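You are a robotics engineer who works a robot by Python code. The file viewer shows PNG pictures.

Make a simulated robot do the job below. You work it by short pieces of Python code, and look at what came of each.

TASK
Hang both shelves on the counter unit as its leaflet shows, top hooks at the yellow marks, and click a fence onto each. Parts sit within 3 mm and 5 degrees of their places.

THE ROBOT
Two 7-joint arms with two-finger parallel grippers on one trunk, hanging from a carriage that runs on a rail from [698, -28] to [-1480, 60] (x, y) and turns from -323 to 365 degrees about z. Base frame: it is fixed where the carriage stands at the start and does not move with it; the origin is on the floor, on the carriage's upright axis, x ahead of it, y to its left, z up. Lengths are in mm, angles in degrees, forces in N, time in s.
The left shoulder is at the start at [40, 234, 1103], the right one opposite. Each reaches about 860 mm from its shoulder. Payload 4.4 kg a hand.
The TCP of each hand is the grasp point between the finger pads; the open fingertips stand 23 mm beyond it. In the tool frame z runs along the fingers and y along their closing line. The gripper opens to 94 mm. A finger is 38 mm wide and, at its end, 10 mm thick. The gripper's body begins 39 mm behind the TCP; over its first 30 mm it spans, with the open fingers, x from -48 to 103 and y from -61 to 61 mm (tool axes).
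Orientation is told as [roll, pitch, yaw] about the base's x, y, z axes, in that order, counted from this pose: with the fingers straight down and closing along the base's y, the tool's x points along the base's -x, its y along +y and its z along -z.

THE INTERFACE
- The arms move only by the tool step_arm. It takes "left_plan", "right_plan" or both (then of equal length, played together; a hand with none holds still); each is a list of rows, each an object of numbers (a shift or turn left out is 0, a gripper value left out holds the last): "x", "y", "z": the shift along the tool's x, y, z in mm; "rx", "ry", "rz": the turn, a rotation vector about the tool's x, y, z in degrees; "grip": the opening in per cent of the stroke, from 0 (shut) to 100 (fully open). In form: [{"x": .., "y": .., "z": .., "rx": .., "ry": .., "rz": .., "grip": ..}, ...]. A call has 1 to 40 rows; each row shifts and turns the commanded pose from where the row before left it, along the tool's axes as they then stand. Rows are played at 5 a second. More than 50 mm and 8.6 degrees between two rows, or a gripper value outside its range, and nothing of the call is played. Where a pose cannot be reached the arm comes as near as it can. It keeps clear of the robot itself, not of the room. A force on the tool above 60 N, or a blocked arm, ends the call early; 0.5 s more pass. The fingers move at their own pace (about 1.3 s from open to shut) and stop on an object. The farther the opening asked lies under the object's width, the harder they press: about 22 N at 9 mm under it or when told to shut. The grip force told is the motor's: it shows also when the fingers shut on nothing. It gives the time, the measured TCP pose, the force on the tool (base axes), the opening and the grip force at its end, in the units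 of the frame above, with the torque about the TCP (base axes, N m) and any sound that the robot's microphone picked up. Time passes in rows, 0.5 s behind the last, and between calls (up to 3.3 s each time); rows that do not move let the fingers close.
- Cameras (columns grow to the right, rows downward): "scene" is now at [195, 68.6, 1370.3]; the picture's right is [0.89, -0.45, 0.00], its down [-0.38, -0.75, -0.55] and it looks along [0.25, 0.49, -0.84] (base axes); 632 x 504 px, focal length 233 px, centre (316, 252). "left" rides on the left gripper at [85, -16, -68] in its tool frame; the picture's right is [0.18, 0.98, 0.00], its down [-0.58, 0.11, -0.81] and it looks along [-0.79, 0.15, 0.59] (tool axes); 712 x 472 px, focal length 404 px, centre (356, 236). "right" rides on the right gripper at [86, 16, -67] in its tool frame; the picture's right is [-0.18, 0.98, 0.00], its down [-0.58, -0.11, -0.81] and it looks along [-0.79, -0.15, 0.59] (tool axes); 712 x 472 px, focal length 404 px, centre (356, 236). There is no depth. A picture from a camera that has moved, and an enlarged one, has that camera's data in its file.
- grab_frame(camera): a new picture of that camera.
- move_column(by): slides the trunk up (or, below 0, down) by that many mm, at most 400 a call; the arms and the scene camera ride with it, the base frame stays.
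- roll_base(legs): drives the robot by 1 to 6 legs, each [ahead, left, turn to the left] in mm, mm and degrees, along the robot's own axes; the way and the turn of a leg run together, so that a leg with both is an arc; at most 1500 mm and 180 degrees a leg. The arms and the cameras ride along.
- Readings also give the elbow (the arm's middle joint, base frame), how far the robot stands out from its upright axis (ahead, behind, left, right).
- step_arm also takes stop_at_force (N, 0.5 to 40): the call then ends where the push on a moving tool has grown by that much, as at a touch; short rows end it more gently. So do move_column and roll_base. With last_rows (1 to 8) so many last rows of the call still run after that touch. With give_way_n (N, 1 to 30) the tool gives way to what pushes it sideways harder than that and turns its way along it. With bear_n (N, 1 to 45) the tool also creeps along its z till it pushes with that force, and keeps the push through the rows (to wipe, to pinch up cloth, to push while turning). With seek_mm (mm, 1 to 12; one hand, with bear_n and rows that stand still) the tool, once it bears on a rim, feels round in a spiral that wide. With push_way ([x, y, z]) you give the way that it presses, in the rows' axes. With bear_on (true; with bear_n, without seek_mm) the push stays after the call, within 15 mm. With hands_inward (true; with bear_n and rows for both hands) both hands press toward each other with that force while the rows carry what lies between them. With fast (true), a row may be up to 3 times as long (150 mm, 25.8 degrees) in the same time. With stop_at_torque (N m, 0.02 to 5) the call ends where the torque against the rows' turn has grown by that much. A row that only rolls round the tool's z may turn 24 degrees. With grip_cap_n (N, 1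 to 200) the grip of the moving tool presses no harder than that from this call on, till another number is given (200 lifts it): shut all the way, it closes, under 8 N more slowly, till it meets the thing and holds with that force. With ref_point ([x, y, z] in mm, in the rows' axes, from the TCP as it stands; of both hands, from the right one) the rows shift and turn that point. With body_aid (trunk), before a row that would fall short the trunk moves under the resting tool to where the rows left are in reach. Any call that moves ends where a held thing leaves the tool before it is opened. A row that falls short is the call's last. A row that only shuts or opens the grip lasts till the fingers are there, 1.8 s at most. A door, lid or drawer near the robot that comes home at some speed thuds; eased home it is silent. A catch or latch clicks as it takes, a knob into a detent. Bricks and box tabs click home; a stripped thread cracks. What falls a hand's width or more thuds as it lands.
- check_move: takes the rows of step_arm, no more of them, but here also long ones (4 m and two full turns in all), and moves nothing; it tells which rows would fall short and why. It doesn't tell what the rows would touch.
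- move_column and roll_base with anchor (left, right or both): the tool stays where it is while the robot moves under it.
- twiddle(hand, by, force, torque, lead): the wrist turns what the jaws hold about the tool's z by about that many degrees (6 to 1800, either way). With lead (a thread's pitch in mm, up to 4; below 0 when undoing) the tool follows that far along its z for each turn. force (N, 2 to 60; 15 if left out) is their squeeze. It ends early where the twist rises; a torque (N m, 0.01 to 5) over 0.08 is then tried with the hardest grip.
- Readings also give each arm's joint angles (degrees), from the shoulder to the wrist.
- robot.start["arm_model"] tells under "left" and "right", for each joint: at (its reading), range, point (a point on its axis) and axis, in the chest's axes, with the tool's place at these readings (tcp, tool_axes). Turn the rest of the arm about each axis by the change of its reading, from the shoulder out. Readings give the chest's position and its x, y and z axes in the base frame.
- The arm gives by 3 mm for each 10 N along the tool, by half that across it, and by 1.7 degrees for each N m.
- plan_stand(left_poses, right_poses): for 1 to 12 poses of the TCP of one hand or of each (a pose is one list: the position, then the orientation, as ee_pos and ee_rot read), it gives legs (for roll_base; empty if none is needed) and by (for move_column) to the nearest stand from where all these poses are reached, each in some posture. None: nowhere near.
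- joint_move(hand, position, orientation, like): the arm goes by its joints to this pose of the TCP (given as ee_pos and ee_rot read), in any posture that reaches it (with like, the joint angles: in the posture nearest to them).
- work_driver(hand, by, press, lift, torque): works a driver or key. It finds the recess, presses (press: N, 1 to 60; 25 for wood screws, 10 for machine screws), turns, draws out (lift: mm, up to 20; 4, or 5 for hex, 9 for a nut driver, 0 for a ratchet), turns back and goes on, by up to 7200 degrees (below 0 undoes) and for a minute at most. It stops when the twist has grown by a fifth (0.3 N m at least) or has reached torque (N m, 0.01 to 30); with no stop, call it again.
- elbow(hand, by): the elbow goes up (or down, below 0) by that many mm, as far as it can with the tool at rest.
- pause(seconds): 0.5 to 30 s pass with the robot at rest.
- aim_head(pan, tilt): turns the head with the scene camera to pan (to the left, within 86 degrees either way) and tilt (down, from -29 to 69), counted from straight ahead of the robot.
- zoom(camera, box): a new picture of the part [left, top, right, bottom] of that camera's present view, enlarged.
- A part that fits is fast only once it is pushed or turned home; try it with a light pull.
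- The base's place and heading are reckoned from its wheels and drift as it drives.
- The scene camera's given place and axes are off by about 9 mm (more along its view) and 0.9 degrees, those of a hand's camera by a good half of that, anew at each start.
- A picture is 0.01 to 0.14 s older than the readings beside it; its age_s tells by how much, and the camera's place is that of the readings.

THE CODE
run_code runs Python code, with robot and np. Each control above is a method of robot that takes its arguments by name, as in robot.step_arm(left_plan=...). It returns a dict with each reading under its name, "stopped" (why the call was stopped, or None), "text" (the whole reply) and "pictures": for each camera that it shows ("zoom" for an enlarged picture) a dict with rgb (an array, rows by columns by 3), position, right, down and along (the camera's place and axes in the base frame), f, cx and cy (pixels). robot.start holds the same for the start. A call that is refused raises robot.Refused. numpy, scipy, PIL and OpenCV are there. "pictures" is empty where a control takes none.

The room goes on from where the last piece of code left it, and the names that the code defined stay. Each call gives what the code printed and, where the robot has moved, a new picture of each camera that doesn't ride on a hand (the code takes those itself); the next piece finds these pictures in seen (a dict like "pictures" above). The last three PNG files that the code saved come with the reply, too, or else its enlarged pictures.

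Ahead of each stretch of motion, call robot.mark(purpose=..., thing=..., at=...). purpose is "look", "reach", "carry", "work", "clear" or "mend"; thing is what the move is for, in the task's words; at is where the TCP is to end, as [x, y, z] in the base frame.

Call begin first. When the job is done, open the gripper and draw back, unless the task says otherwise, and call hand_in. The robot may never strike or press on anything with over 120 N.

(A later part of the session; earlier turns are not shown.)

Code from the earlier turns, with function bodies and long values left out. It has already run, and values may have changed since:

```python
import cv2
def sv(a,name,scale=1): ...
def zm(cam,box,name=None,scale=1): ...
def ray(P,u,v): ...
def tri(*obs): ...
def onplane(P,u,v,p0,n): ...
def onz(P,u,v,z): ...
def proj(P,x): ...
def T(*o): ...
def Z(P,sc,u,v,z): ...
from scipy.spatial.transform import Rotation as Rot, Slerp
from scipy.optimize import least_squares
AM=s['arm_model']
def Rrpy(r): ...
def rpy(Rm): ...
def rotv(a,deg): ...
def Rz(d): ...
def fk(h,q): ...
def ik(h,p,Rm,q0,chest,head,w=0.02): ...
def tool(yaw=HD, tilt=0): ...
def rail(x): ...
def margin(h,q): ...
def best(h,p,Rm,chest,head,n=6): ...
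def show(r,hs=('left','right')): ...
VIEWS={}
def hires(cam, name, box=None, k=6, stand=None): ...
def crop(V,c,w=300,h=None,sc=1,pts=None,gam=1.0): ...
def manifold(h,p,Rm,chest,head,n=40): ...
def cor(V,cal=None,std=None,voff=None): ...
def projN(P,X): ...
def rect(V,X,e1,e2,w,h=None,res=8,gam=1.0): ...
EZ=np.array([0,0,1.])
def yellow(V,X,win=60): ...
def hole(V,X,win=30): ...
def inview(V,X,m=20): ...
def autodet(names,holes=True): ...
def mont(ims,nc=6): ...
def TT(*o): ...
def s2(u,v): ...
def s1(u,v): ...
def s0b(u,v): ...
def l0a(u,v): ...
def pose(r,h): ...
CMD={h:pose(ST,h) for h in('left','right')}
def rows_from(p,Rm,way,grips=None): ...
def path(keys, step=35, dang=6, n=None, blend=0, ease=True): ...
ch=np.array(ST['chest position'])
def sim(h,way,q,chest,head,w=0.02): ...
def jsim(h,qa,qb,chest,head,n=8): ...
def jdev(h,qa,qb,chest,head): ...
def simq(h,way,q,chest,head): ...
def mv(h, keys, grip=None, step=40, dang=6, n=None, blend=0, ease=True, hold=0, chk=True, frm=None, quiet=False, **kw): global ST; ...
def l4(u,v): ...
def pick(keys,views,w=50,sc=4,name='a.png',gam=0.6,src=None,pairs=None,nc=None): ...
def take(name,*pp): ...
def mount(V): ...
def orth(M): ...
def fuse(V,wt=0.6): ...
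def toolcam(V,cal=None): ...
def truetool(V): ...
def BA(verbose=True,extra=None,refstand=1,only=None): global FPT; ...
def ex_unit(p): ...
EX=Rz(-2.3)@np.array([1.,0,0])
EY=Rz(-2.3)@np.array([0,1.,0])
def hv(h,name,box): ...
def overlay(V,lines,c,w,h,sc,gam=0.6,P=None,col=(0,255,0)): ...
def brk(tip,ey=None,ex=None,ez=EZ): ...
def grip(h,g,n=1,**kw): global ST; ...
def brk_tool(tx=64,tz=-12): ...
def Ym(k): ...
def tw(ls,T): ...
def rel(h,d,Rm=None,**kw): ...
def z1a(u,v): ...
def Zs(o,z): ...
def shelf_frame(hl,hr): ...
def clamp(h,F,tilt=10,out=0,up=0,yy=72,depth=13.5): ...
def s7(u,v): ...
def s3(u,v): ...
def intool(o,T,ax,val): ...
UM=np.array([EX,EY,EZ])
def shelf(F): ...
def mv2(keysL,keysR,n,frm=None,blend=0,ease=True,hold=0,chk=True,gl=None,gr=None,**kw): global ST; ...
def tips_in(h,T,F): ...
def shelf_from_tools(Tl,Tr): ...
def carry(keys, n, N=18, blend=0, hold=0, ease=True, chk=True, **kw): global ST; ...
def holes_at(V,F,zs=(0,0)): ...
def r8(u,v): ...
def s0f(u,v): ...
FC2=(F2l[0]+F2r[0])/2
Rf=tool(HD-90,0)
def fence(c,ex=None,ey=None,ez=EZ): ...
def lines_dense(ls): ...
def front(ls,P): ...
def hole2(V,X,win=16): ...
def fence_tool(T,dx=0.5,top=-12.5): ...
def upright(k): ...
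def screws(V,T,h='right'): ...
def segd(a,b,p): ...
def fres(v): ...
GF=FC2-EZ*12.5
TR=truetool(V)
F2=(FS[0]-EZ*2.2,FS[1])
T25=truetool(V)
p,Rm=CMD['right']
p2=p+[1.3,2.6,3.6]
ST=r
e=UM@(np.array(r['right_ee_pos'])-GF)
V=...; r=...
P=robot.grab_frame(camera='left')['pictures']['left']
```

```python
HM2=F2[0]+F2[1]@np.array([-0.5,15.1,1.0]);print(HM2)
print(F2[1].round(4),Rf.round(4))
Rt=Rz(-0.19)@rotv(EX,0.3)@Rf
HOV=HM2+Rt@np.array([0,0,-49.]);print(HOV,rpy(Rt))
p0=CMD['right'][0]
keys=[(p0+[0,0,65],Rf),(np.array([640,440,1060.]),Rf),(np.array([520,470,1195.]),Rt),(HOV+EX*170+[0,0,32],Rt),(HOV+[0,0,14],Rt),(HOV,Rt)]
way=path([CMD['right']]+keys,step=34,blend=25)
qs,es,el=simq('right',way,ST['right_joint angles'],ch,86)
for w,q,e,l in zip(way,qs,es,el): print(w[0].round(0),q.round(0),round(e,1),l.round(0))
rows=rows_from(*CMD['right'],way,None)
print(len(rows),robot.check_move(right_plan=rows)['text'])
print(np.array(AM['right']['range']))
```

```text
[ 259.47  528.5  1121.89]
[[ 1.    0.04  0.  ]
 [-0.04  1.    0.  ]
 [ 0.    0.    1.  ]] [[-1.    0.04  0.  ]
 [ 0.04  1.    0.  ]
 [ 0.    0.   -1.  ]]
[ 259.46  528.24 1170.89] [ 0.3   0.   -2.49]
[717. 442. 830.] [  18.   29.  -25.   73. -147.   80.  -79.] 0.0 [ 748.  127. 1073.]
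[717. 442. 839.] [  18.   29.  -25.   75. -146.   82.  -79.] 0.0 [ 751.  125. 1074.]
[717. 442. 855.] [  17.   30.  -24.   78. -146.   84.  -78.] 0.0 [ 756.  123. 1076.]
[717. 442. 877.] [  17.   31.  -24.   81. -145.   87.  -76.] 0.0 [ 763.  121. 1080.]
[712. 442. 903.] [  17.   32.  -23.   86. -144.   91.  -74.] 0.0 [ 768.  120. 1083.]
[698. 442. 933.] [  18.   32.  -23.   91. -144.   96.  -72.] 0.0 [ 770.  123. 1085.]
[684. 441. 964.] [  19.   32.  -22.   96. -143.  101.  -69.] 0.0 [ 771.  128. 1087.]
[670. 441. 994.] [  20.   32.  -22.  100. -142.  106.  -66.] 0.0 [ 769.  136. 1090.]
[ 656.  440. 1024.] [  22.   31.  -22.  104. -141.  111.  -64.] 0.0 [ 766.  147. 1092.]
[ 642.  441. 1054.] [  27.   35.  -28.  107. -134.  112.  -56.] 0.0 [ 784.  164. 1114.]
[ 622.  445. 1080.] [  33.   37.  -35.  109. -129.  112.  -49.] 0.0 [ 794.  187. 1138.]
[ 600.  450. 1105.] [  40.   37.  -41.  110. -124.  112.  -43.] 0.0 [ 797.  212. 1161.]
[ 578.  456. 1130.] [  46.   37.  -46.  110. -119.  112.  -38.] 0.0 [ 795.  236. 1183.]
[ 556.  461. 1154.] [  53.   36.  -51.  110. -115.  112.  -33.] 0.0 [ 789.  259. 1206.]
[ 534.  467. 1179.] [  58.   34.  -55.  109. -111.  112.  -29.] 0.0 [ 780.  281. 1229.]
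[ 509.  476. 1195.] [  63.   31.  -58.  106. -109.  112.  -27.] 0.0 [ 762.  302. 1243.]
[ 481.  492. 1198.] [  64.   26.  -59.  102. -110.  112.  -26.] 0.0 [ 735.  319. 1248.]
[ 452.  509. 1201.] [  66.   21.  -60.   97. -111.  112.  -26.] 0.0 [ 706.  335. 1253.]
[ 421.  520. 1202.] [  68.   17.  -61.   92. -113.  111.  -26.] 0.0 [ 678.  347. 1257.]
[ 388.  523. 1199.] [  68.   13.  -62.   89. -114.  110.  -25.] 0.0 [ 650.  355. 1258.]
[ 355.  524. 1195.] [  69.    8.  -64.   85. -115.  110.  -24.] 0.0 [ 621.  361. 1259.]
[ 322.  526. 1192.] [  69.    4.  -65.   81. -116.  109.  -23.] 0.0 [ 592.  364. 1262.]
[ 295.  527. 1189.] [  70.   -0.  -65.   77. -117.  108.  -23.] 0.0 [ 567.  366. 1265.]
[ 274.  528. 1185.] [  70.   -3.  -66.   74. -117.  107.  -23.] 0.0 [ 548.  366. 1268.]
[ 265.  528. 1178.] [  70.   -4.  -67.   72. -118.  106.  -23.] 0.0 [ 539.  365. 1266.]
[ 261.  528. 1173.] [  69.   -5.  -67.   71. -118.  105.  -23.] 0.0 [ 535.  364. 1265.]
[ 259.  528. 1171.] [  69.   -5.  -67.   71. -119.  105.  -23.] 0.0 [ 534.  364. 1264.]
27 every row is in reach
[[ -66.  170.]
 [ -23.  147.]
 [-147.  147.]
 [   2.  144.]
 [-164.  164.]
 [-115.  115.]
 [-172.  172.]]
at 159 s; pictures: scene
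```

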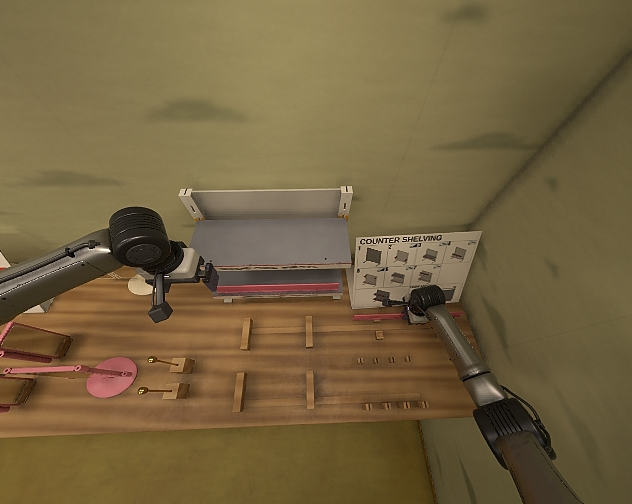

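```python
def ik6(h,p,Rm,q0,chest,head,lim=100,w=0.02):
    Rc=Rz(head);pl=Rc.T@(np.array(p)-chest);Rl=Rc.T@Rm
    rg=np.array(AM[h]['range']).astype(float);rg[5,1]=lim+3;q0=np.clip(q0,rg[:,0]+3.1,rg[:,1]-3.1)
    def f(q):
        a,b,_=fk(h,q);return np.r_[a-pl,Rot.from_matrix(b@Rl.T).as_rotvec()*300,w*(q-q0)]
    r=least_squares(f,q0,bounds=(rg[:,0]+3,rg[:,1]-3))
    return r.x,np.linalg.norm(r.fun[:6]),(Rc@fk(h,r.x)[2].T).T+chest
for tilt in (0,15):
    Rm_=rotv(EX,tilt)@Rf
    keys=[(p0+[0,0,65],Rf),(np.array([570,440,1010.]),rotv(EX,tilt*0.7)@Rf),(np.array([520,455,1150.]),Rm_),(HOV+EX*175+EY*-5+[0,0,34],rotv(EX,tilt*0.5)@Rt),(HOV+[0,0,14],Rt),(HOV,Rt)]
    way=path([CMD['right']]+keys,step=34,blend=28)
    for lim in (112,98):
        q=np.array(ST['right_joint angles']);out=[]
        for w in way:
            q,e,pts=ik6('right',w[0],w[1],q,ch,86,lim);out.append(np.r_[w[0],q[5],e,pts[3]])
        out=np.array(out);print(tilt,lim,'max elbow x',out[:,5].max().round(),'err',out[:,4].max().round(1),'max j6',out[:,3].max().round())
        if lim==98: print(out.round(0).astype(int)[::2])
```

```text
0 112 max elbow x 767.0 err 0.0 max j6 112.0
0 98 max elbow x 803.0 err 0.0 max j6 98.0
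[[ 717  442  830   80    0  748  127 1073]
 [ 717  442  855   84    0  756  123 1076]
 [ 707  442  898   91    0  765  121 1081]
 [ 657  441  940   98    0  760  131 1082]
 [ 606  441  981   98    0  786  169 1119]
 [ 564  442 1029   98    0  797  215 1163]
 [ 541  449 1090   98    0  803  256 1220]
 [ 516  459 1148   98    0  794  291 1273]
 [ 471  490 1182   98    0  752  329 1304]
 [ 418  517 1202   98    0  701  357 1323]
 [ 353  522 1196   97    0  643  373 1322]
 [ 294  526 1189   96    0  585  380 1322]
 [ 266  528 1178   95    0  556  379 1318]
 [ 259  528 1171   94    0  550  378 1315]]
15 112 max elbow x 765.0 err 0.0 max j6 112.0
15 98 max elbow x 805.0 err 0.0 max j6 98.0
[[ 717  442  830   80    0  748  127 1073]
 [ 717  442  855   84    0  756  123 1076]
 [ 707  442  898   90    0  765  119 1080]
 [ 657  441  940   95    0  755  119 1074]
 [ 606  441  981   98    0  760  136 1084]
 [ 564  442 1029   98    0  783  178 1122]
 [ 541  449 1090   98    0  802  228 1182]
 [ 516  459 1148   98    0  800  271 1240]
 [ 471  490 1182   98    0  759  319 1283]
 [ 418  517 1202   98    0  706  352 1310]
 [ 353  522 1196   98    0  645  371 1311]
 [ 294  526 1189   98    0  585  378 1311]
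 [ 266  528 1178   97    0  554  377 1308]
 [ 259  528 1171   96    0  548  376 1305]]
at 159 s; pictures: none, as the robot has not moved
```

```python
keys=[(p0+[0,0,70],Rf),(np.array([570,438,1010.]),Rf),(np.array([520,452,1155.]),Rf),(HOV+EX*175+EY*-4+[0,0,34],Rt),(HOV+EX*12+[0,0,16],Rt),(HOV,Rt)]
way=path([CMD['right']]+keys,step=33,blend=26)
print(len(way),[w[0].round().tolist() for w in way])
robot.mark(purpose='carry',thing='second fence, to the upper shelf',at=[float(v) for v in HOV.round(1)])
r=mv('right',keys,step=33,blend=26,hold=1)
print(r['text'][-600:] if r else None)
show(ST)
```

```text
27 [[717.0, 442.0, 830.0], [717.0, 442.0, 839.0], [717.0, 442.0, 855.0], [717.0, 442.0, 876.0], [709.0, 442.0, 900.0], [687.0, 441.0, 921.0], [660.0, 441.0, 941.0], [634.0, 440.0, 961.0], [608.0, 439.0, 981.0], [582.0, 438.0, 1001.0], [564.0, 440.0, 1027.0], [553.0, 443.0, 1058.0], [543.0, 446.0, 1089.0], [532.0, 449.0, 1120.0], [519.0, 454.0, 1149.0], [499.0, 468.0, 1167.0], [475.0, 486.0, 1181.0], [451.0, 504.0, 1195.0], [424.0, 517.0, 1202.0], [392.0, 520.0, 1200.0], [360.0, 522.0, 1197.0], [327.0, 524.0, 1193.0], [300.0, 526.0, 1190.0], [280.0, 527.0, 1185.0], [268.0, 528.0, 1178.0], [262.0, 528.0, 1173.0], [259.0, 528.0, 1171.0]]
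t 164.5 stopped: None
right [259.0, 528.7, 1170.5] [0.3, 0.0, -2.3] F [0.2, 0.0, -1.6] T [-0.01, -0.01, 0.0] gap 3.5 22.2 
   q [76.7, -3.0, -78.6, 70.9, -106.9, 96.8, -20.1] elb [546.1, 372.9, 1306.5]
.7, 1170.5]
right_ee_rot: [0.3, 0.0, -2.3]
right_force: [0.2, 0.0, -1.6]
right_torque: [-0.01, -0.01, 0.0]
right_finger_gap: 3.5
right_finger_force: 22.2
right_joint angles: [76.7, -3.0, -78.6, 70.9, -106.9, 96.8, -20.1]
right_elbow: [546.1, 372.9, 1306.5]
right joints allow a turn about the tool's z of: [200.0, -150.0]
trunk travel left (down, up): [-520.0, 250.0]
robot x, y, heading: [336.6, -16.4, 86.0]
stands out: [584.0, 94.0, 609.0, 295.0]
chest position: [336.0, -13.6, 1382.7]
chest axes: [[0.0698, 0.9976, -0.0001], [-0.9976, 0.0698, 0.0], [0.0, 0.0001, 1.0]]
head pan, tilt: [0.1, 58.0]
t 164.5 stopped: None
left [97.3, 452.9, 1186.6] [-0.4, -0.1, 87.5] F [0.3, -0.8, -1.0] T [0.01, 0.0, -0.04] gap 93.9 0.0 
   q [76.1, 58.2, -78.9, 118.9, 83.3, -92.4, 61.3] elb [-183.7, 279.8, 1334.5]
right [259.0, 528.7, 1170.5] [0.3, 0.0, -2.3] F [0.2, 0.0, -1.6] T [-0.01, -0.01, 0.0] gap 3.5 22.2 
   q [76.7, -3.0, -78.6, 70.9, -106.9, 96.8, -20.1] elb [546.1, 372.9, 1306.5]
at 165 s; pictures: scene
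```

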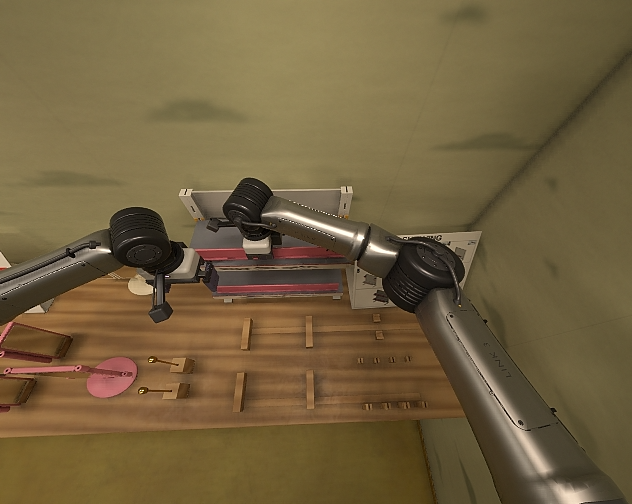

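```python
VL=hv('left','L30',[170,120,480,300]);VS=hires('scene','S30',[170,180,380,310]);VR=hv('right','R30',[250,0,460,140])
HL=HM2-EX*150+EY*0.6;HR=HM2+EX*150-EY*0.37
T=pose(ST,'right');TT=truetool(VR);print(T[0],TT[0],rpy(TT[1]))
fl=fence_tool(TT,0.2,-11)
c=projN(cor(VL),HL);print(c/6)
a=crop(VL,c+[100,60],1200,700,1,gam=0.7)
b=overlay(VL,front(fl+shelf(F2),cor(VL)),c+[100,60],1200,700,1,gam=0.7)
sv(np.vstack([a,b]),'a.png')
c=projN(cor(VS),HM2)
a=crop(VS,c,1100,300,1.4,gam=0.7);b=overlay(VS,front(fl+shelf(F2),cor(VS)),c,1100,300,1.4,gam=0.7)
c2=projN(cor(VS),HR);d=crop(VS,c2+[0,-20],256,120,6,gam=0.7)
sv(mont([a,b],1),'b.png');sv(d,'c.png')
```

```text
[ 259.   528.7 1170.5] [ 258.47  528.82 1170.07] [ 0.31 -0.06 -2.29]
[316.35 215.22]
at 165 s; pictures: a.png, b.png, c.png
```

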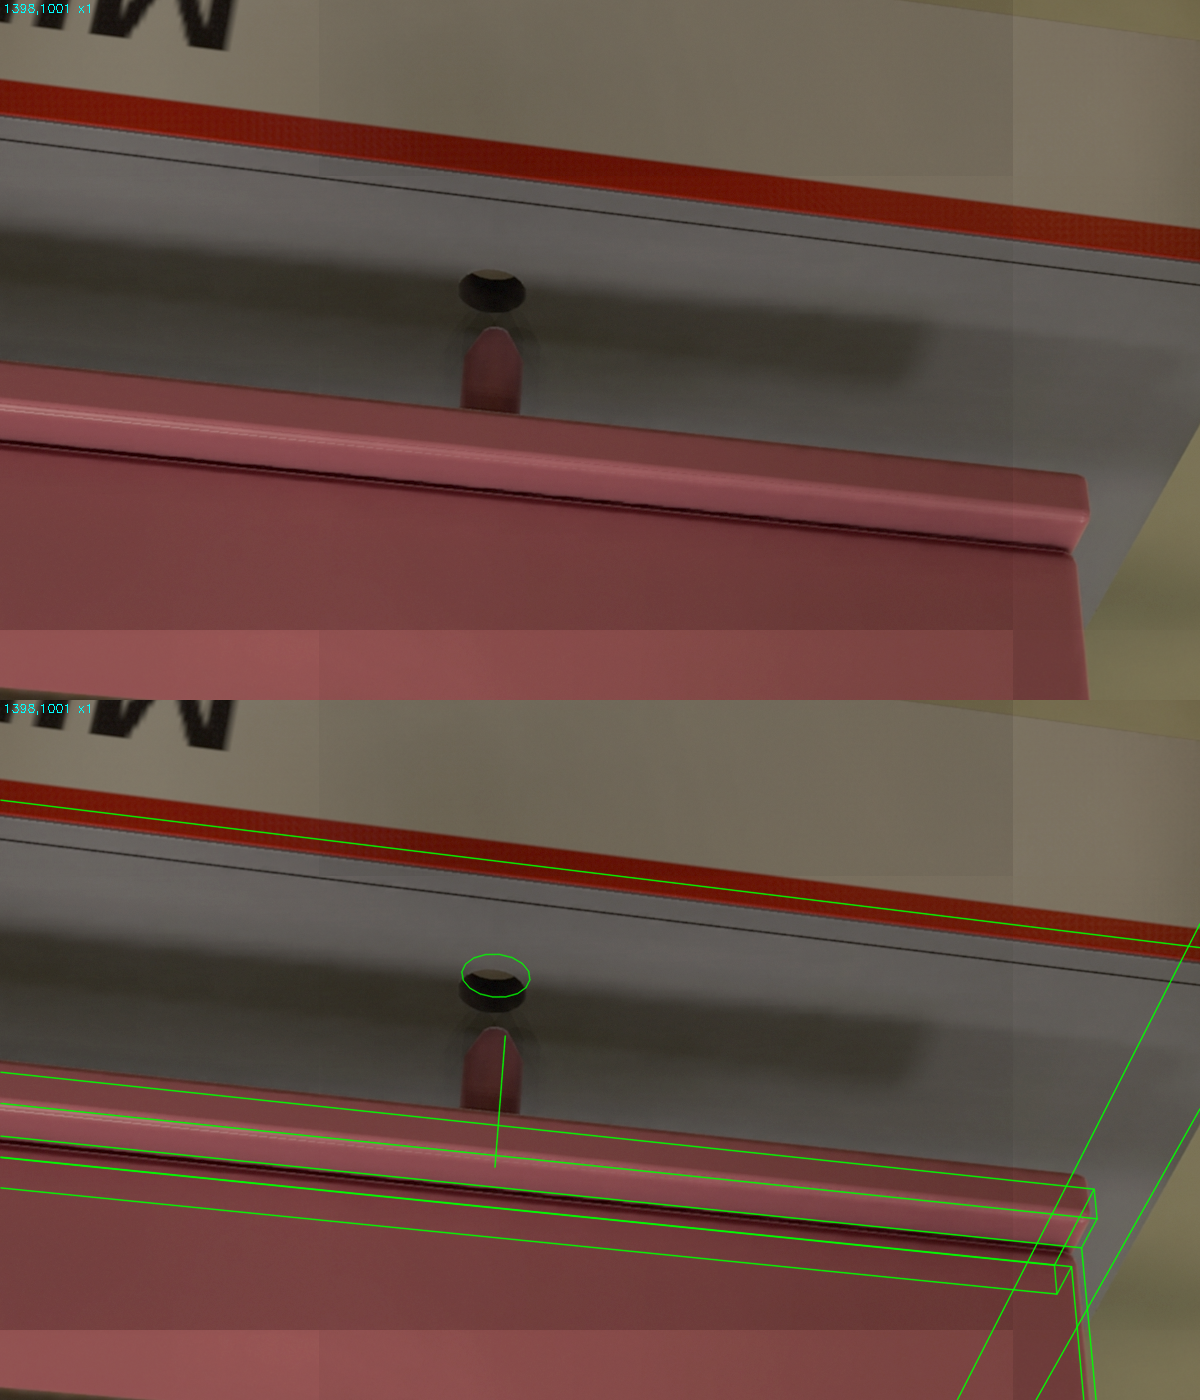

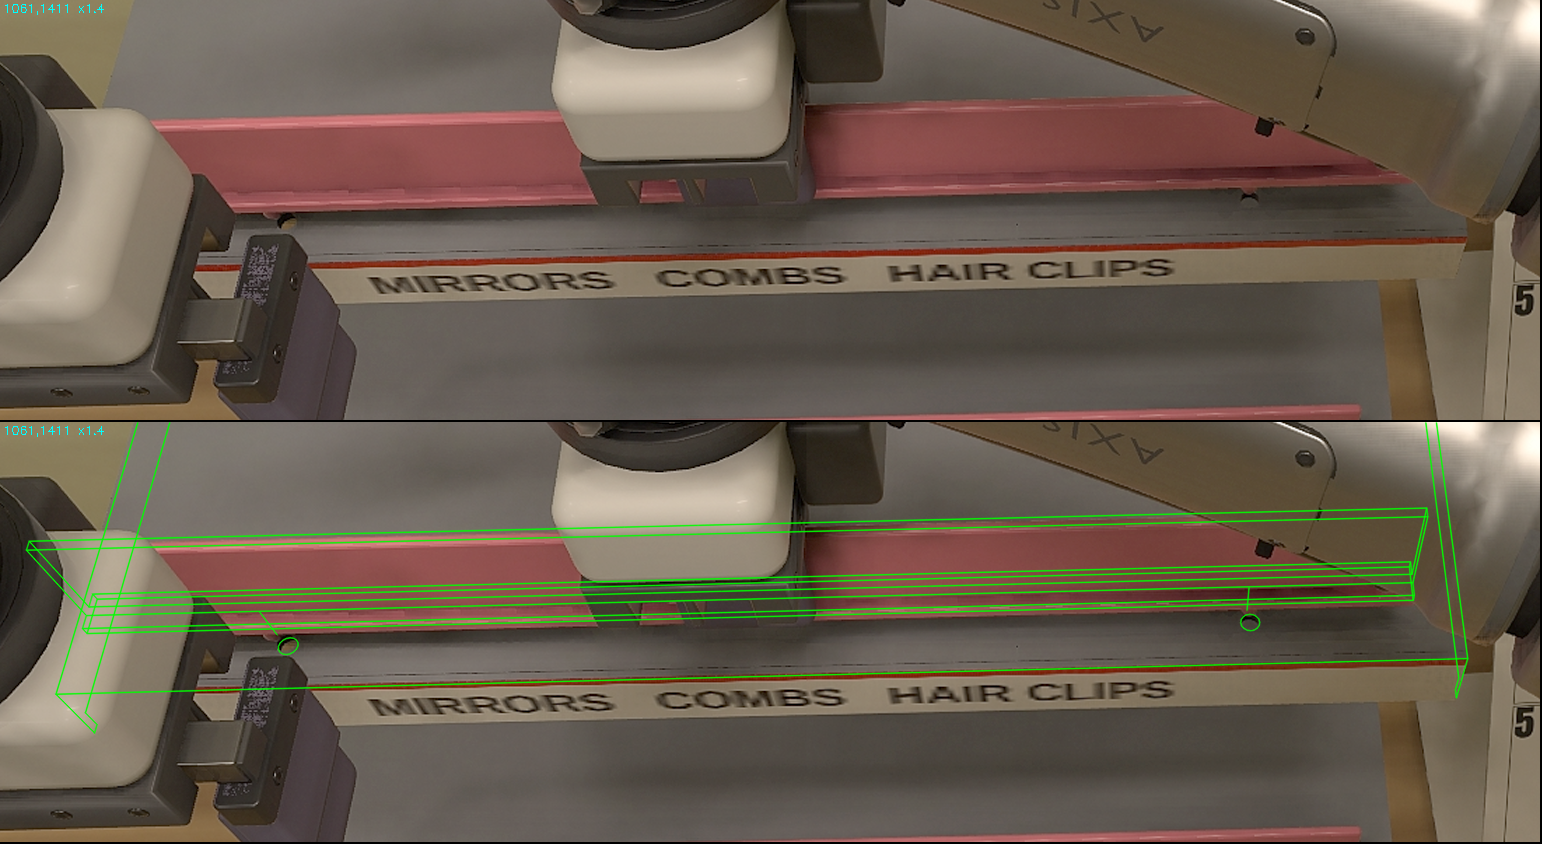

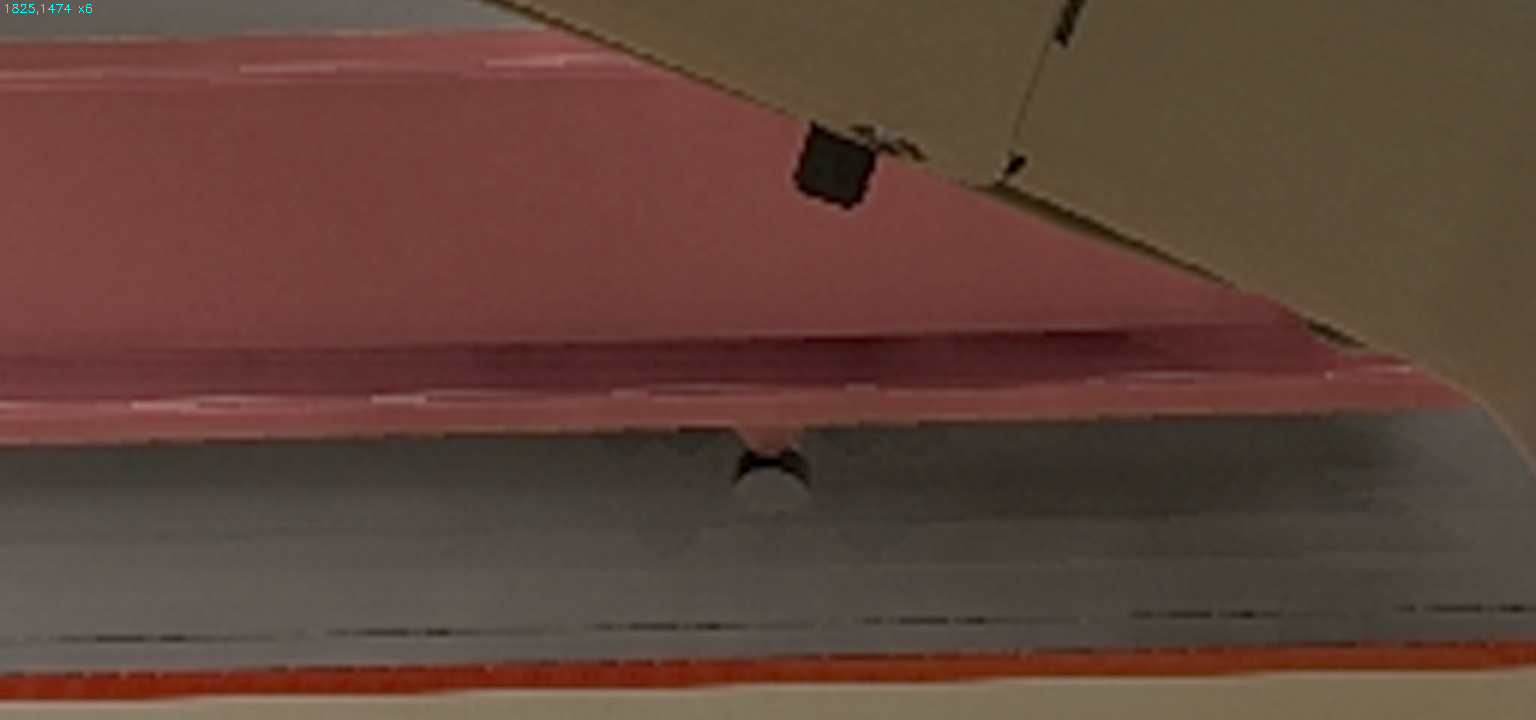

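```python
ims=[]
for V,X in((VL,HL),(VS,HL),(VS,HR)):
    h,im0=hole2(V,X);print('hole',((h-X)@UM.T).round(2))
    im,G=rect(V,h+EZ*8,EX,EZ,24,32,res=16,gam=0.7)
    for z in range(-8,25,2):
        y=int((24-z)*16);cv2.line(im,(0,y),(20 if z%10 else 40,y),(0,255,255),1)
        if z%4==0: cv2.putText(im,str(z),(42,y+4),cv2.FONT_HERSHEY_SIMPLEX,0.4,(0,255,255),1)
    cv2.line(im,(192,0),(192,60),(0,255,0),1);cv2.drawMarker(im,(192,384),(0,255,0),cv2.MARKER_CROSS,12,1)
    d=h-cor(V)['position'];d=d@UM.T;print('dir',d.round(0),'dz per dy',(-d[2]/d[1]).round(2),'dx per dy',(-d[0]/d[1]).round(2))
    ims.append(im)
sv(mont(ims,3),'a.png')
```

```text
hole [0.53 1.34 0.  ]
dir [  -7.  168. -134.] dz per dy 0.8 dx per dy 0.04
hole [-0.47  0.22  0.  ]
dir [-258.  311. -532.] dz per dy 1.71 dx per dy 0.83
hole [0.28 0.16 0.  ]
dir [  42.  310. -532.] dz per dy 1.72 dx per dy -0.14
at 165 s; pictures: a.png
```

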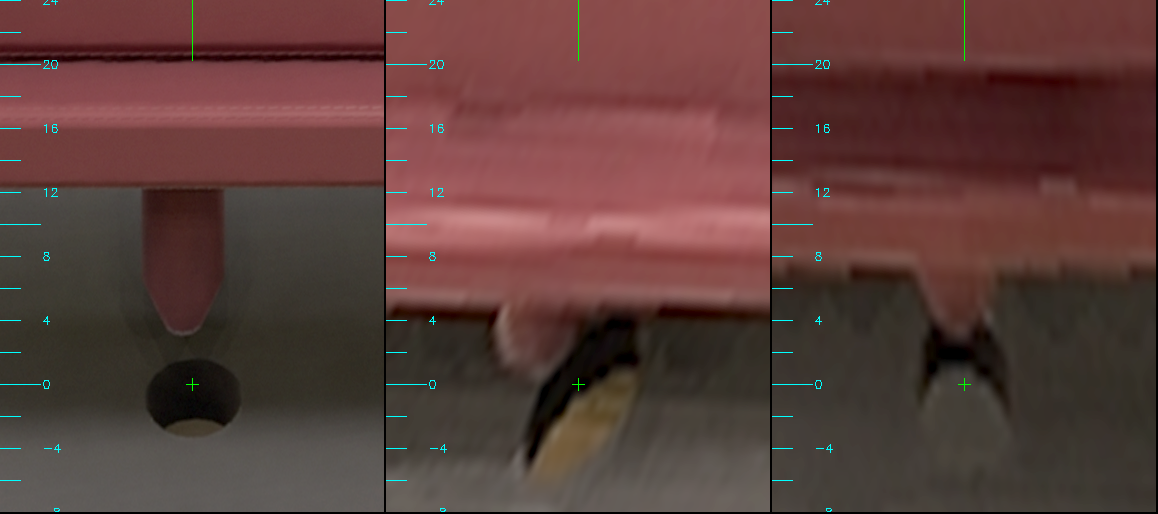

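```python
VL2=hv('left','L30',[[170,120,480,300],[0,60,200,260]])
out=[]
for V in (VL2,VS):
    im,G=rect(V,HM2+EZ*10,EX,EZ,420,110,res=8,gam=0.8)
    out.append(cv2.resize(im,(1500,880),interpolation=cv2.INTER_AREA))
    f=cv2.GaussianBlur(im.astype(np.float32),(0,0),1.5);red=f[...,0]-f[...,1]
    z=(G[:,0]-HM2)@EZ;xs=(G[0]-HM2)@EX
    for x in(-190,-170,-135,-120,-105,-60,-40,50,80,110,135,170):
        j=np.argmin(abs(xs-x));col=red[:,j-16:j+16].mean(1);g=np.gradient(col)
        def pk(lo,hi,s):
            m=(z>lo)&(z<hi);i=np.argmax(s*g[m]);return z[m][i],s*g[m][i]
        e1=pk(2,18,-1);e2=pk(-32,-6,1);e3=pk(45,65,1)
        print(V['name'],x,'base',np.round(e1,2),'stripe',np.round(e2,2),'top',np.round(e3,2),'diff',round(e1[0]-e2[0],2))
sv(np.vstack(out),'a.png')
```

```text
L30 -190 base [13.56  7.28] stripe [-12.69  16.69] top [46.31  0.36] diff 26.25
L30 -170 base [13.69  7.73] stripe [-12.69  16.91] top [45.56  0.38] diff 26.38
L30 -135 base [13.81  7.67] stripe [-12.81  16.15] top [46.06  0.43] diff 26.62
L30 -120 base [13.81  7.59] stripe [-12.81  17.89] top [46.56  0.35] diff 26.62
L30 -105 base [13.94  9.51] stripe [-12.81  21.47] top [46.06  0.36] diff 26.75
L30 -60 base [11.19  0.09] stripe [-15.06   0.13] top [45.06  0.36] diff 26.25
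L30 -40 base [14.69  0.44] stripe [-22.81   0.16] top [49.19  1.04] diff 37.5
L30 50 base [17.94 -0.  ] stripe [-6.06  0.  ] top [64.94  0.  ] diff 24.0
L30 80 base [17.94 -0.  ] stripe [-6.06  0.  ] top [64.94  0.  ] diff 24.0
L30 110 base [17.94 -0.  ] stripe [-6.06  0.  ] top [64.94  0.  ] diff 24.0
L30 135 base [17.94 -0.  ] stripe [-6.06  0.  ] top [64.94  0.  ] diff 24.0
L30 170 base [17.94 -0.  ] stripe [-6.06  0.  ] top [64.94  0.  ] diff 24.0
S30 -190 base [2.69 0.17] stripe [-27.94   1.31] top [46.81  0.11] diff 30.62
S30 -170 base [17.69  0.32] stripe [-26.19   0.24] top [64.44  0.2 ] diff 43.88
S30 -135 base [5.69 2.62] stripe [-26.81   5.15] top [59.94  5.21] diff 32.5
S30 -120 base [5.69 2.7 ] stripe [-26.69   4.96] top [59.94  5.24] diff 32.38
S30 -105 base [5.69 2.91] stripe [-26.69   4.93] top [60.06  5.28] diff 32.38
S30 -60 base [6.06 2.7 ] stripe [-27.06   4.86] top [59.81  4.76] diff 33.12
S30 -40 base [6.06 0.69] stripe [-27.19   4.17] top [60.19  0.21] diff 33.25
S30 50 base [6.94 2.86] stripe [-27.44   4.7 ] top [60.06  2.95] diff 34.38
S30 80 base [6.31 2.68] stripe [-27.81   4.85] top [59.81  2.99] diff 34.12
S30 110 base [6.44 2.51] stripe [-27.69   4.26] top [59.94  2.85] diff 34.12
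S30 135 base [6.31 2.03] stripe [-27.94   4.05] top [58.81  1.57] diff 34.25
S30 170 base [6.31 2.09] stripe [-28.06   3.41] top [56.94  0.24] diff 34.38
at 165 s; pictures: a.png
```

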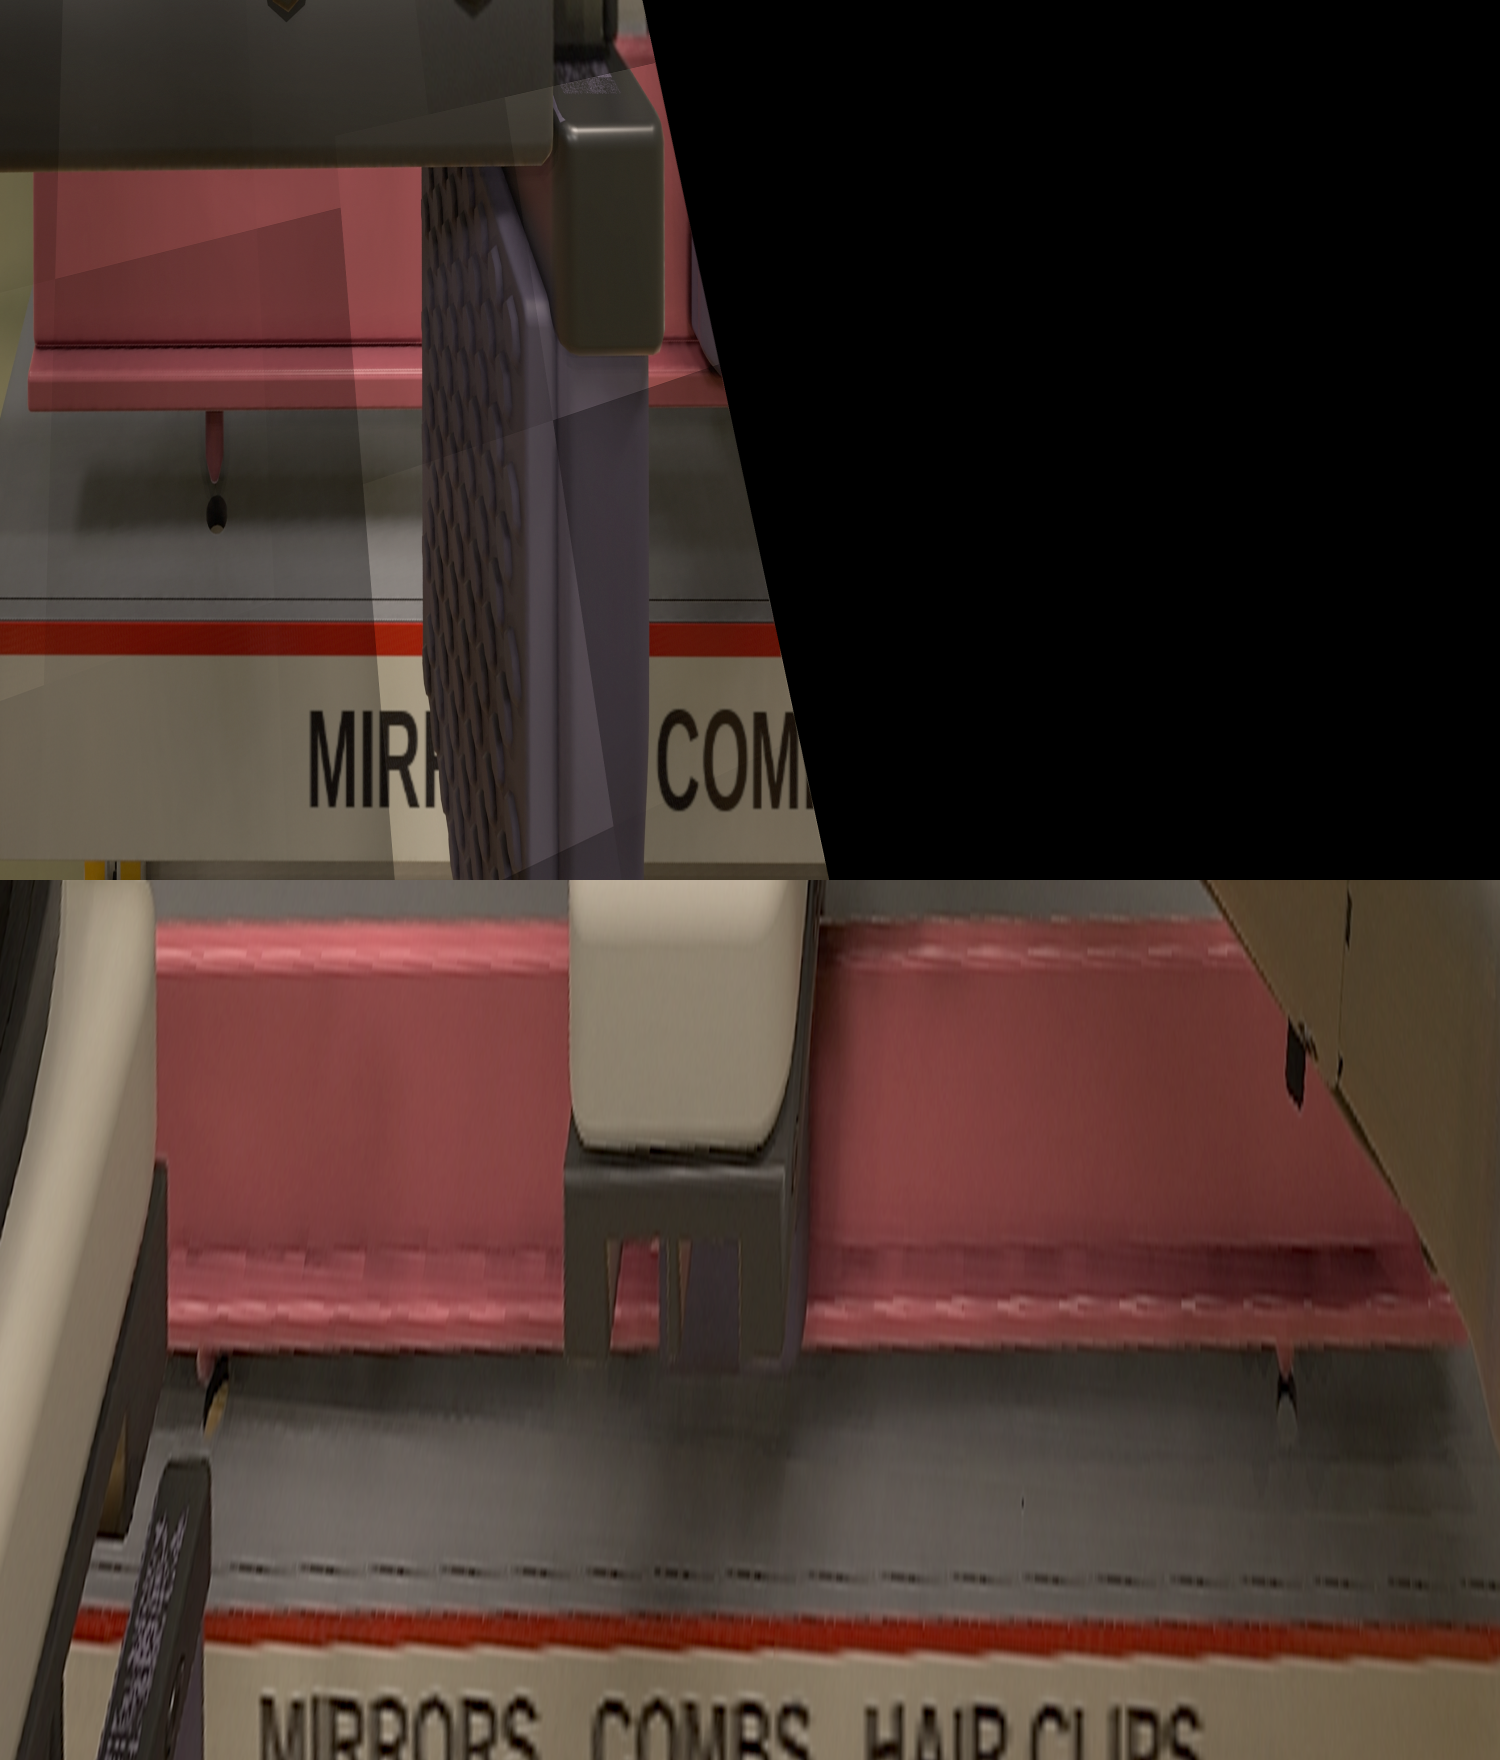

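```python
pc,Rc_=CMD['right']
Rn=rotv(EY,0.12)@Rz(-0.15)@Rc_
p1=pc+EY*1.6+EX*0.6+[0,0,-1.5]
dn=Rn@np.array([0,0,1.])
pe=p1+dn*19.5
robot.mark(purpose='work',thing='second fence, pins into the upper shelf',at=[float(v) for v in pe.round(1)])
way=[(p1,Rn)]+[(p1+dn*d,Rn) for d in (1.2,3,5,7.5,10,12.5,15,17.3,19.5)]
rows=rows_from(pc,Rc_,way,None)
r=robot.step_arm(right_plan=rows,stop_at_force=8);ST=r
CMD['right']=pose(r,'right') if r['stopped'] else way[-1]
show(r,['right']);print(r['text'][:300])
VL=hv('left','L31',[170,120,480,300]);VS=hires('scene','S31',[170,180,380,310])
a=crop(VL,projN(cor(VL),HL)+[100,60],1200,600,1,gam=0.7);b=crop(VS,projN(cor(VS),HM2),1100,300,1.4,gam=0.7)
sv(mont([a,b],1),'a.png')
```

```text
t 167.2 stopped: stopped in row 10 (right hand): the force on the tool changed by as much as was asked; the commanded pose now lies on the row's line, as far along as the tool got
right [259.7, 529.8, 1153.2] [0.6, 0.0, -2.4] F [0.2, 0.0, 0.7] T [-0.01, -0.01, -0.01] gap 3.5 22.5 
   q [75.4, -2.9, -79.7, 70.3, -108.0, 95.0, -20.6] elb [547.0, 372.1, 1294.9]
heard snap
clock: 167.2
left_ee_pos: [97.2, 452.9, 1186.6]
left_ee_rot: [-0.4, -0.1, 87.5]
left_force: [0.1, 0.5, -0.3]
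left_torque: [0.01, 0.0, 0.0]
left_finger_gap: 93.9
left_finger_force: 0.0
left_joint angles: [76.1, 58.2, -78.9, 118.9, 83.3, -92.4, 61.3]
left_elbow: [-181.9, 280.3, 1331.8]
right_ee_pos: [
at 167 s; pictures: scene, a.png
```

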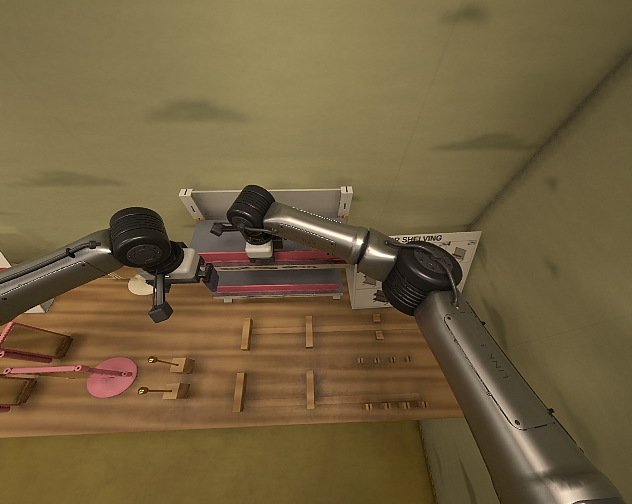

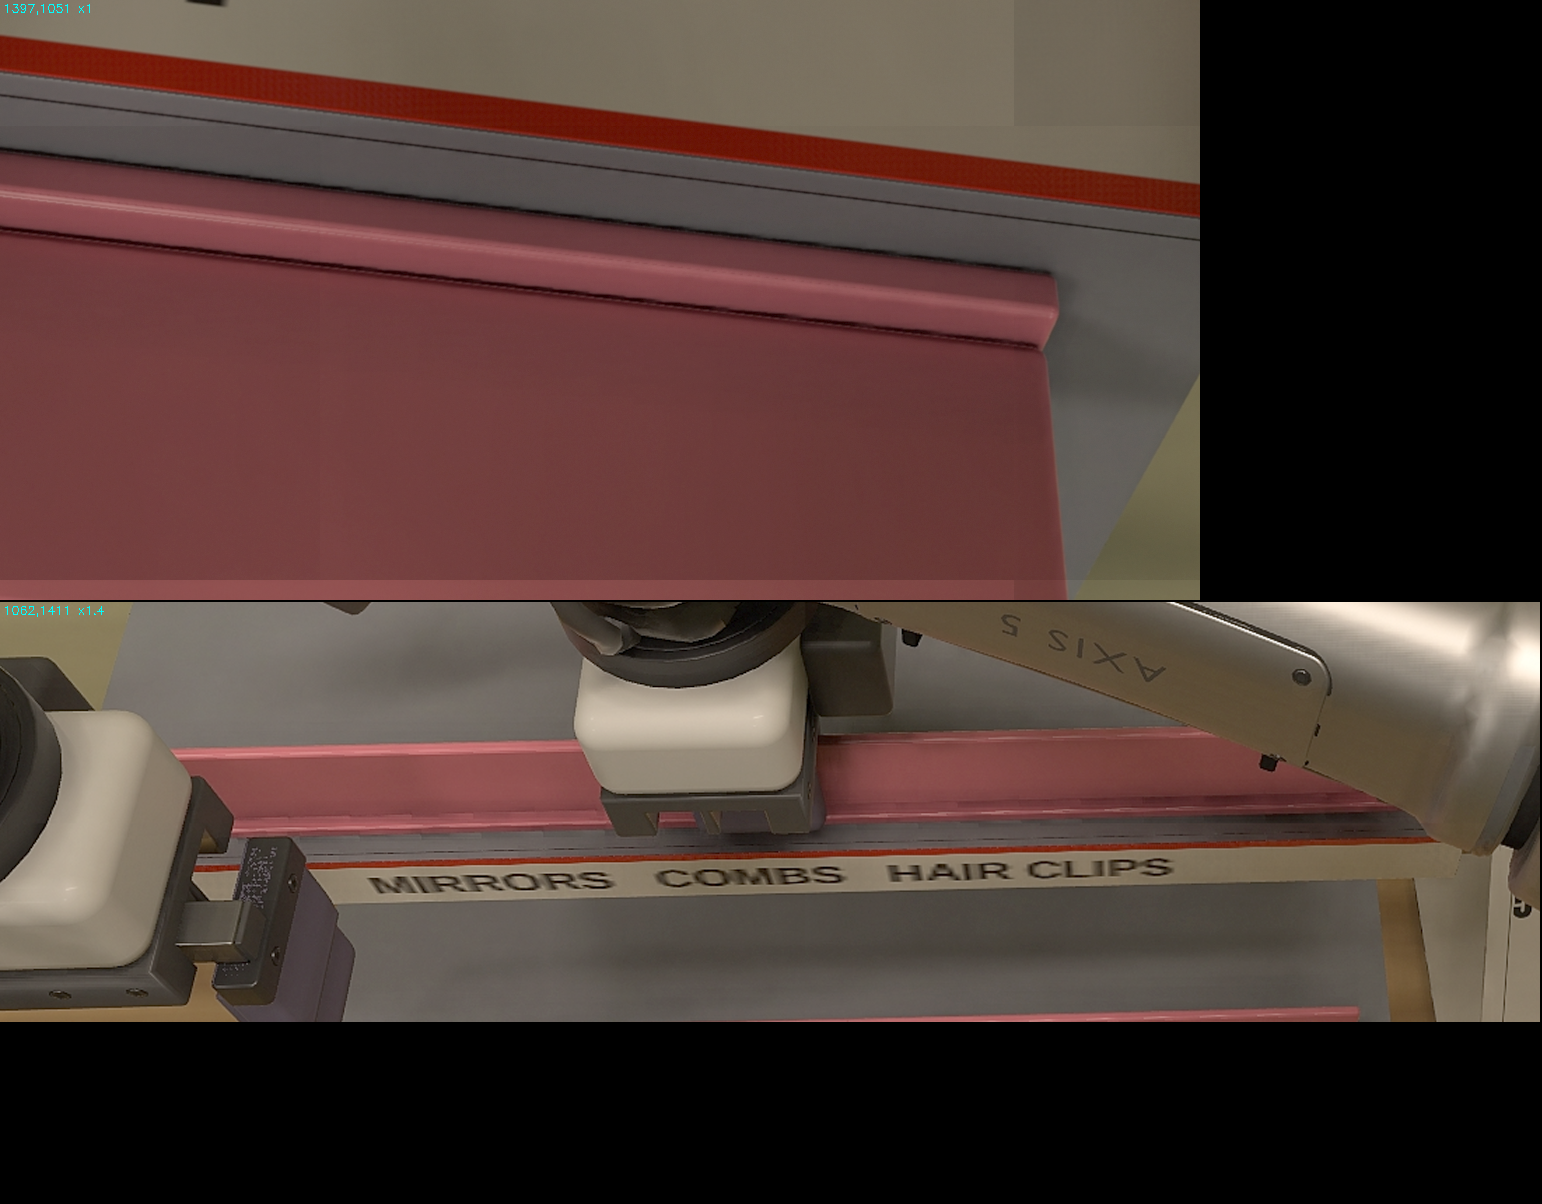

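```python
robot.mark(purpose='work',thing='second fence, press home',at=[259.7,529.8,1151.0])
r=robot.step_arm(right_plan=[{}]*7,bear_n=22);ST=r;show(r,['right']);print(r['text'][:250])
VL=hv('left','L32',[170,120,480,300])
a=crop(VL,projN(cor(VL),HL)+[100,60],1200,600,1,gam=0.7);sv(a,'a.png')
```

```text
t 168.8 stopped: None
right [259.4, 529.7, 1152.8] [0.7, 0.0, -2.4] F [0.2, -6.3, 22.4] T [-0.03, -0.13, -0.05] gap 3.5 22.3 
   q [75.4, -2.9, -79.8, 70.5, -108.1, 94.9, -20.4] elb [547.0, 372.1, 1294.9]
clock: 168.8
left_ee_pos: [97.1, 453.0, 1185.7]
left_ee_rot: [-0.4, -0.1, 87.5]
left_force: [-1.2, 0.7, -0.6]
left_mean force: [0.11, 0.13, -0.1]
left_torque: [0.04, -0.01, -0.02]
left_finger_gap: 93.9
left_finger_force: 0.0
left_joint angles: [76.1,
at 169 s; pictures: scene, a.png
```

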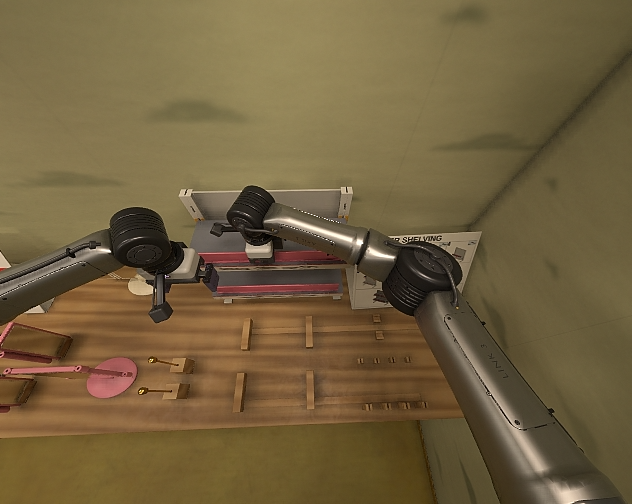

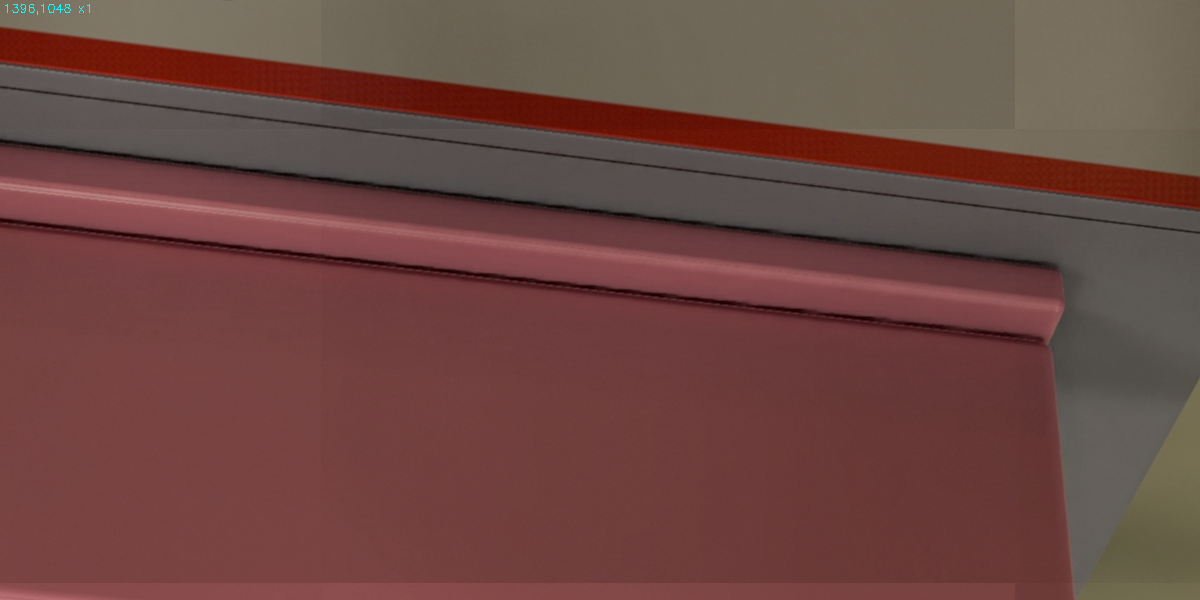

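```python
robot.mark(purpose='work',thing='second fence, light pull to try the fit',at=[259.5,529.7,1154.0])
r=robot.step_arm(right_plan=[dict(z=-3),dict(z=-3),dict(z=-2.5),dict(z=-1.5),dict(z=-1.0),{},{}]);ST=r;show(r,['right']);print(r.get('right_mean force'))
VL=hv('left','L33',[170,120,480,300])
a=crop(VL,projN(cor(VL),HL)+[100,60],1200,600,1,gam=0.7);sv(a,'a.png')
```

```text
t 170.3 stopped: None
right [259.4, 530.9, 1153.2] [0.6, 0.0, -2.4] F [0.5, -1.6, -2.3] T [0.03, 0.0, 0.01] gap 3.5 21.9 
   q [75.6, -2.8, -79.8, 70.2, -107.8, 94.9, -20.7] elb [551.7, 374.5, 1296.6]
[0.36, -1.41, -2.42]
at 170 s; pictures: scene, a.png
```

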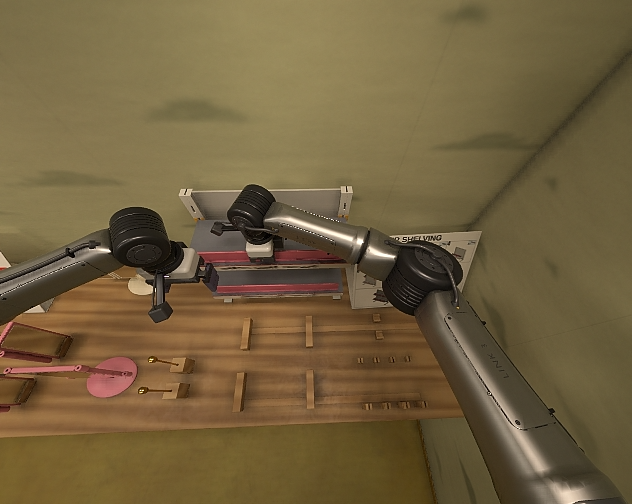

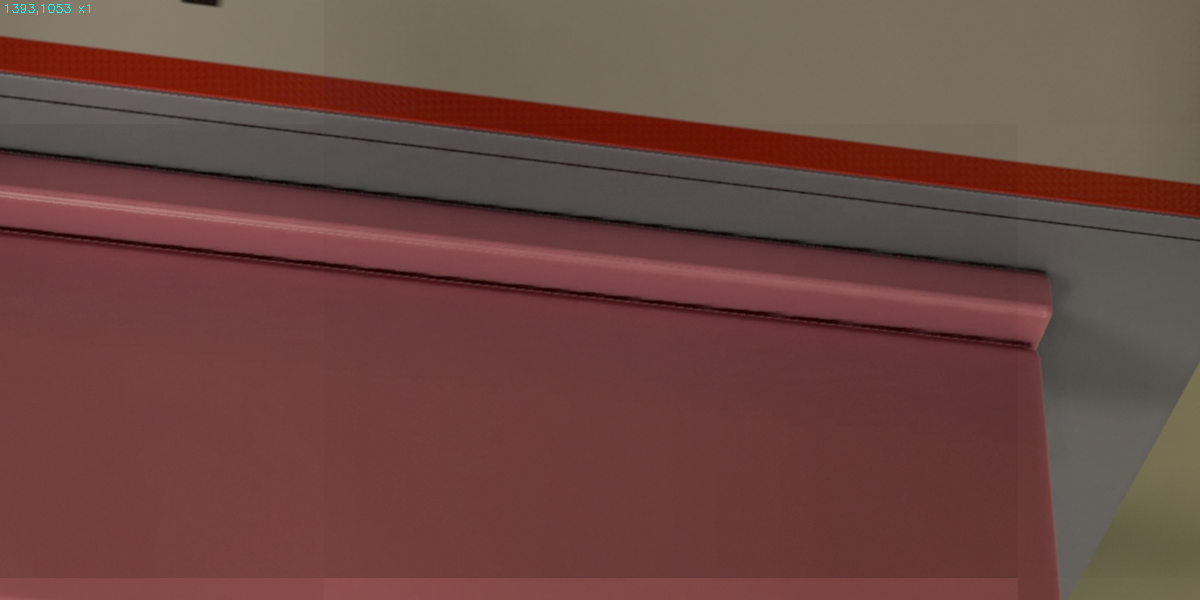

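```python
r=robot.step_arm(right_plan=[dict(z=-1.4),{},{}]);ST=r;show(r,['right']);print(r.get('right_mean force'))
VL=hv('left','L34',[170,120,480,300]);VS=hires('scene','S34',[170,180,380,310])
a=crop(VL,projN(cor(VL),HL)+[100,60],1200,600,1,gam=0.7);b=crop(VS,projN(cor(VS),HM2),1100,300,1.4,gam=0.7)
sv(mont([a,b],1),'a.png')
```

```text
t 171.0 stopped: None
right [261.6, 530.1, 1153.5] [0.3, 0.1, -2.4] F [0.8, 0.5, -4.9] T [-0.19, -0.02, -0.02] gap 3.5 21.8 
   q [75.6, -2.8, -79.7, 70.2, -107.5, 95.1, -20.7] elb [547.4, 373.8, 1295.7]
[0.09, -0.02, -5.53]
at 171 s; pictures: scene, a.png
```

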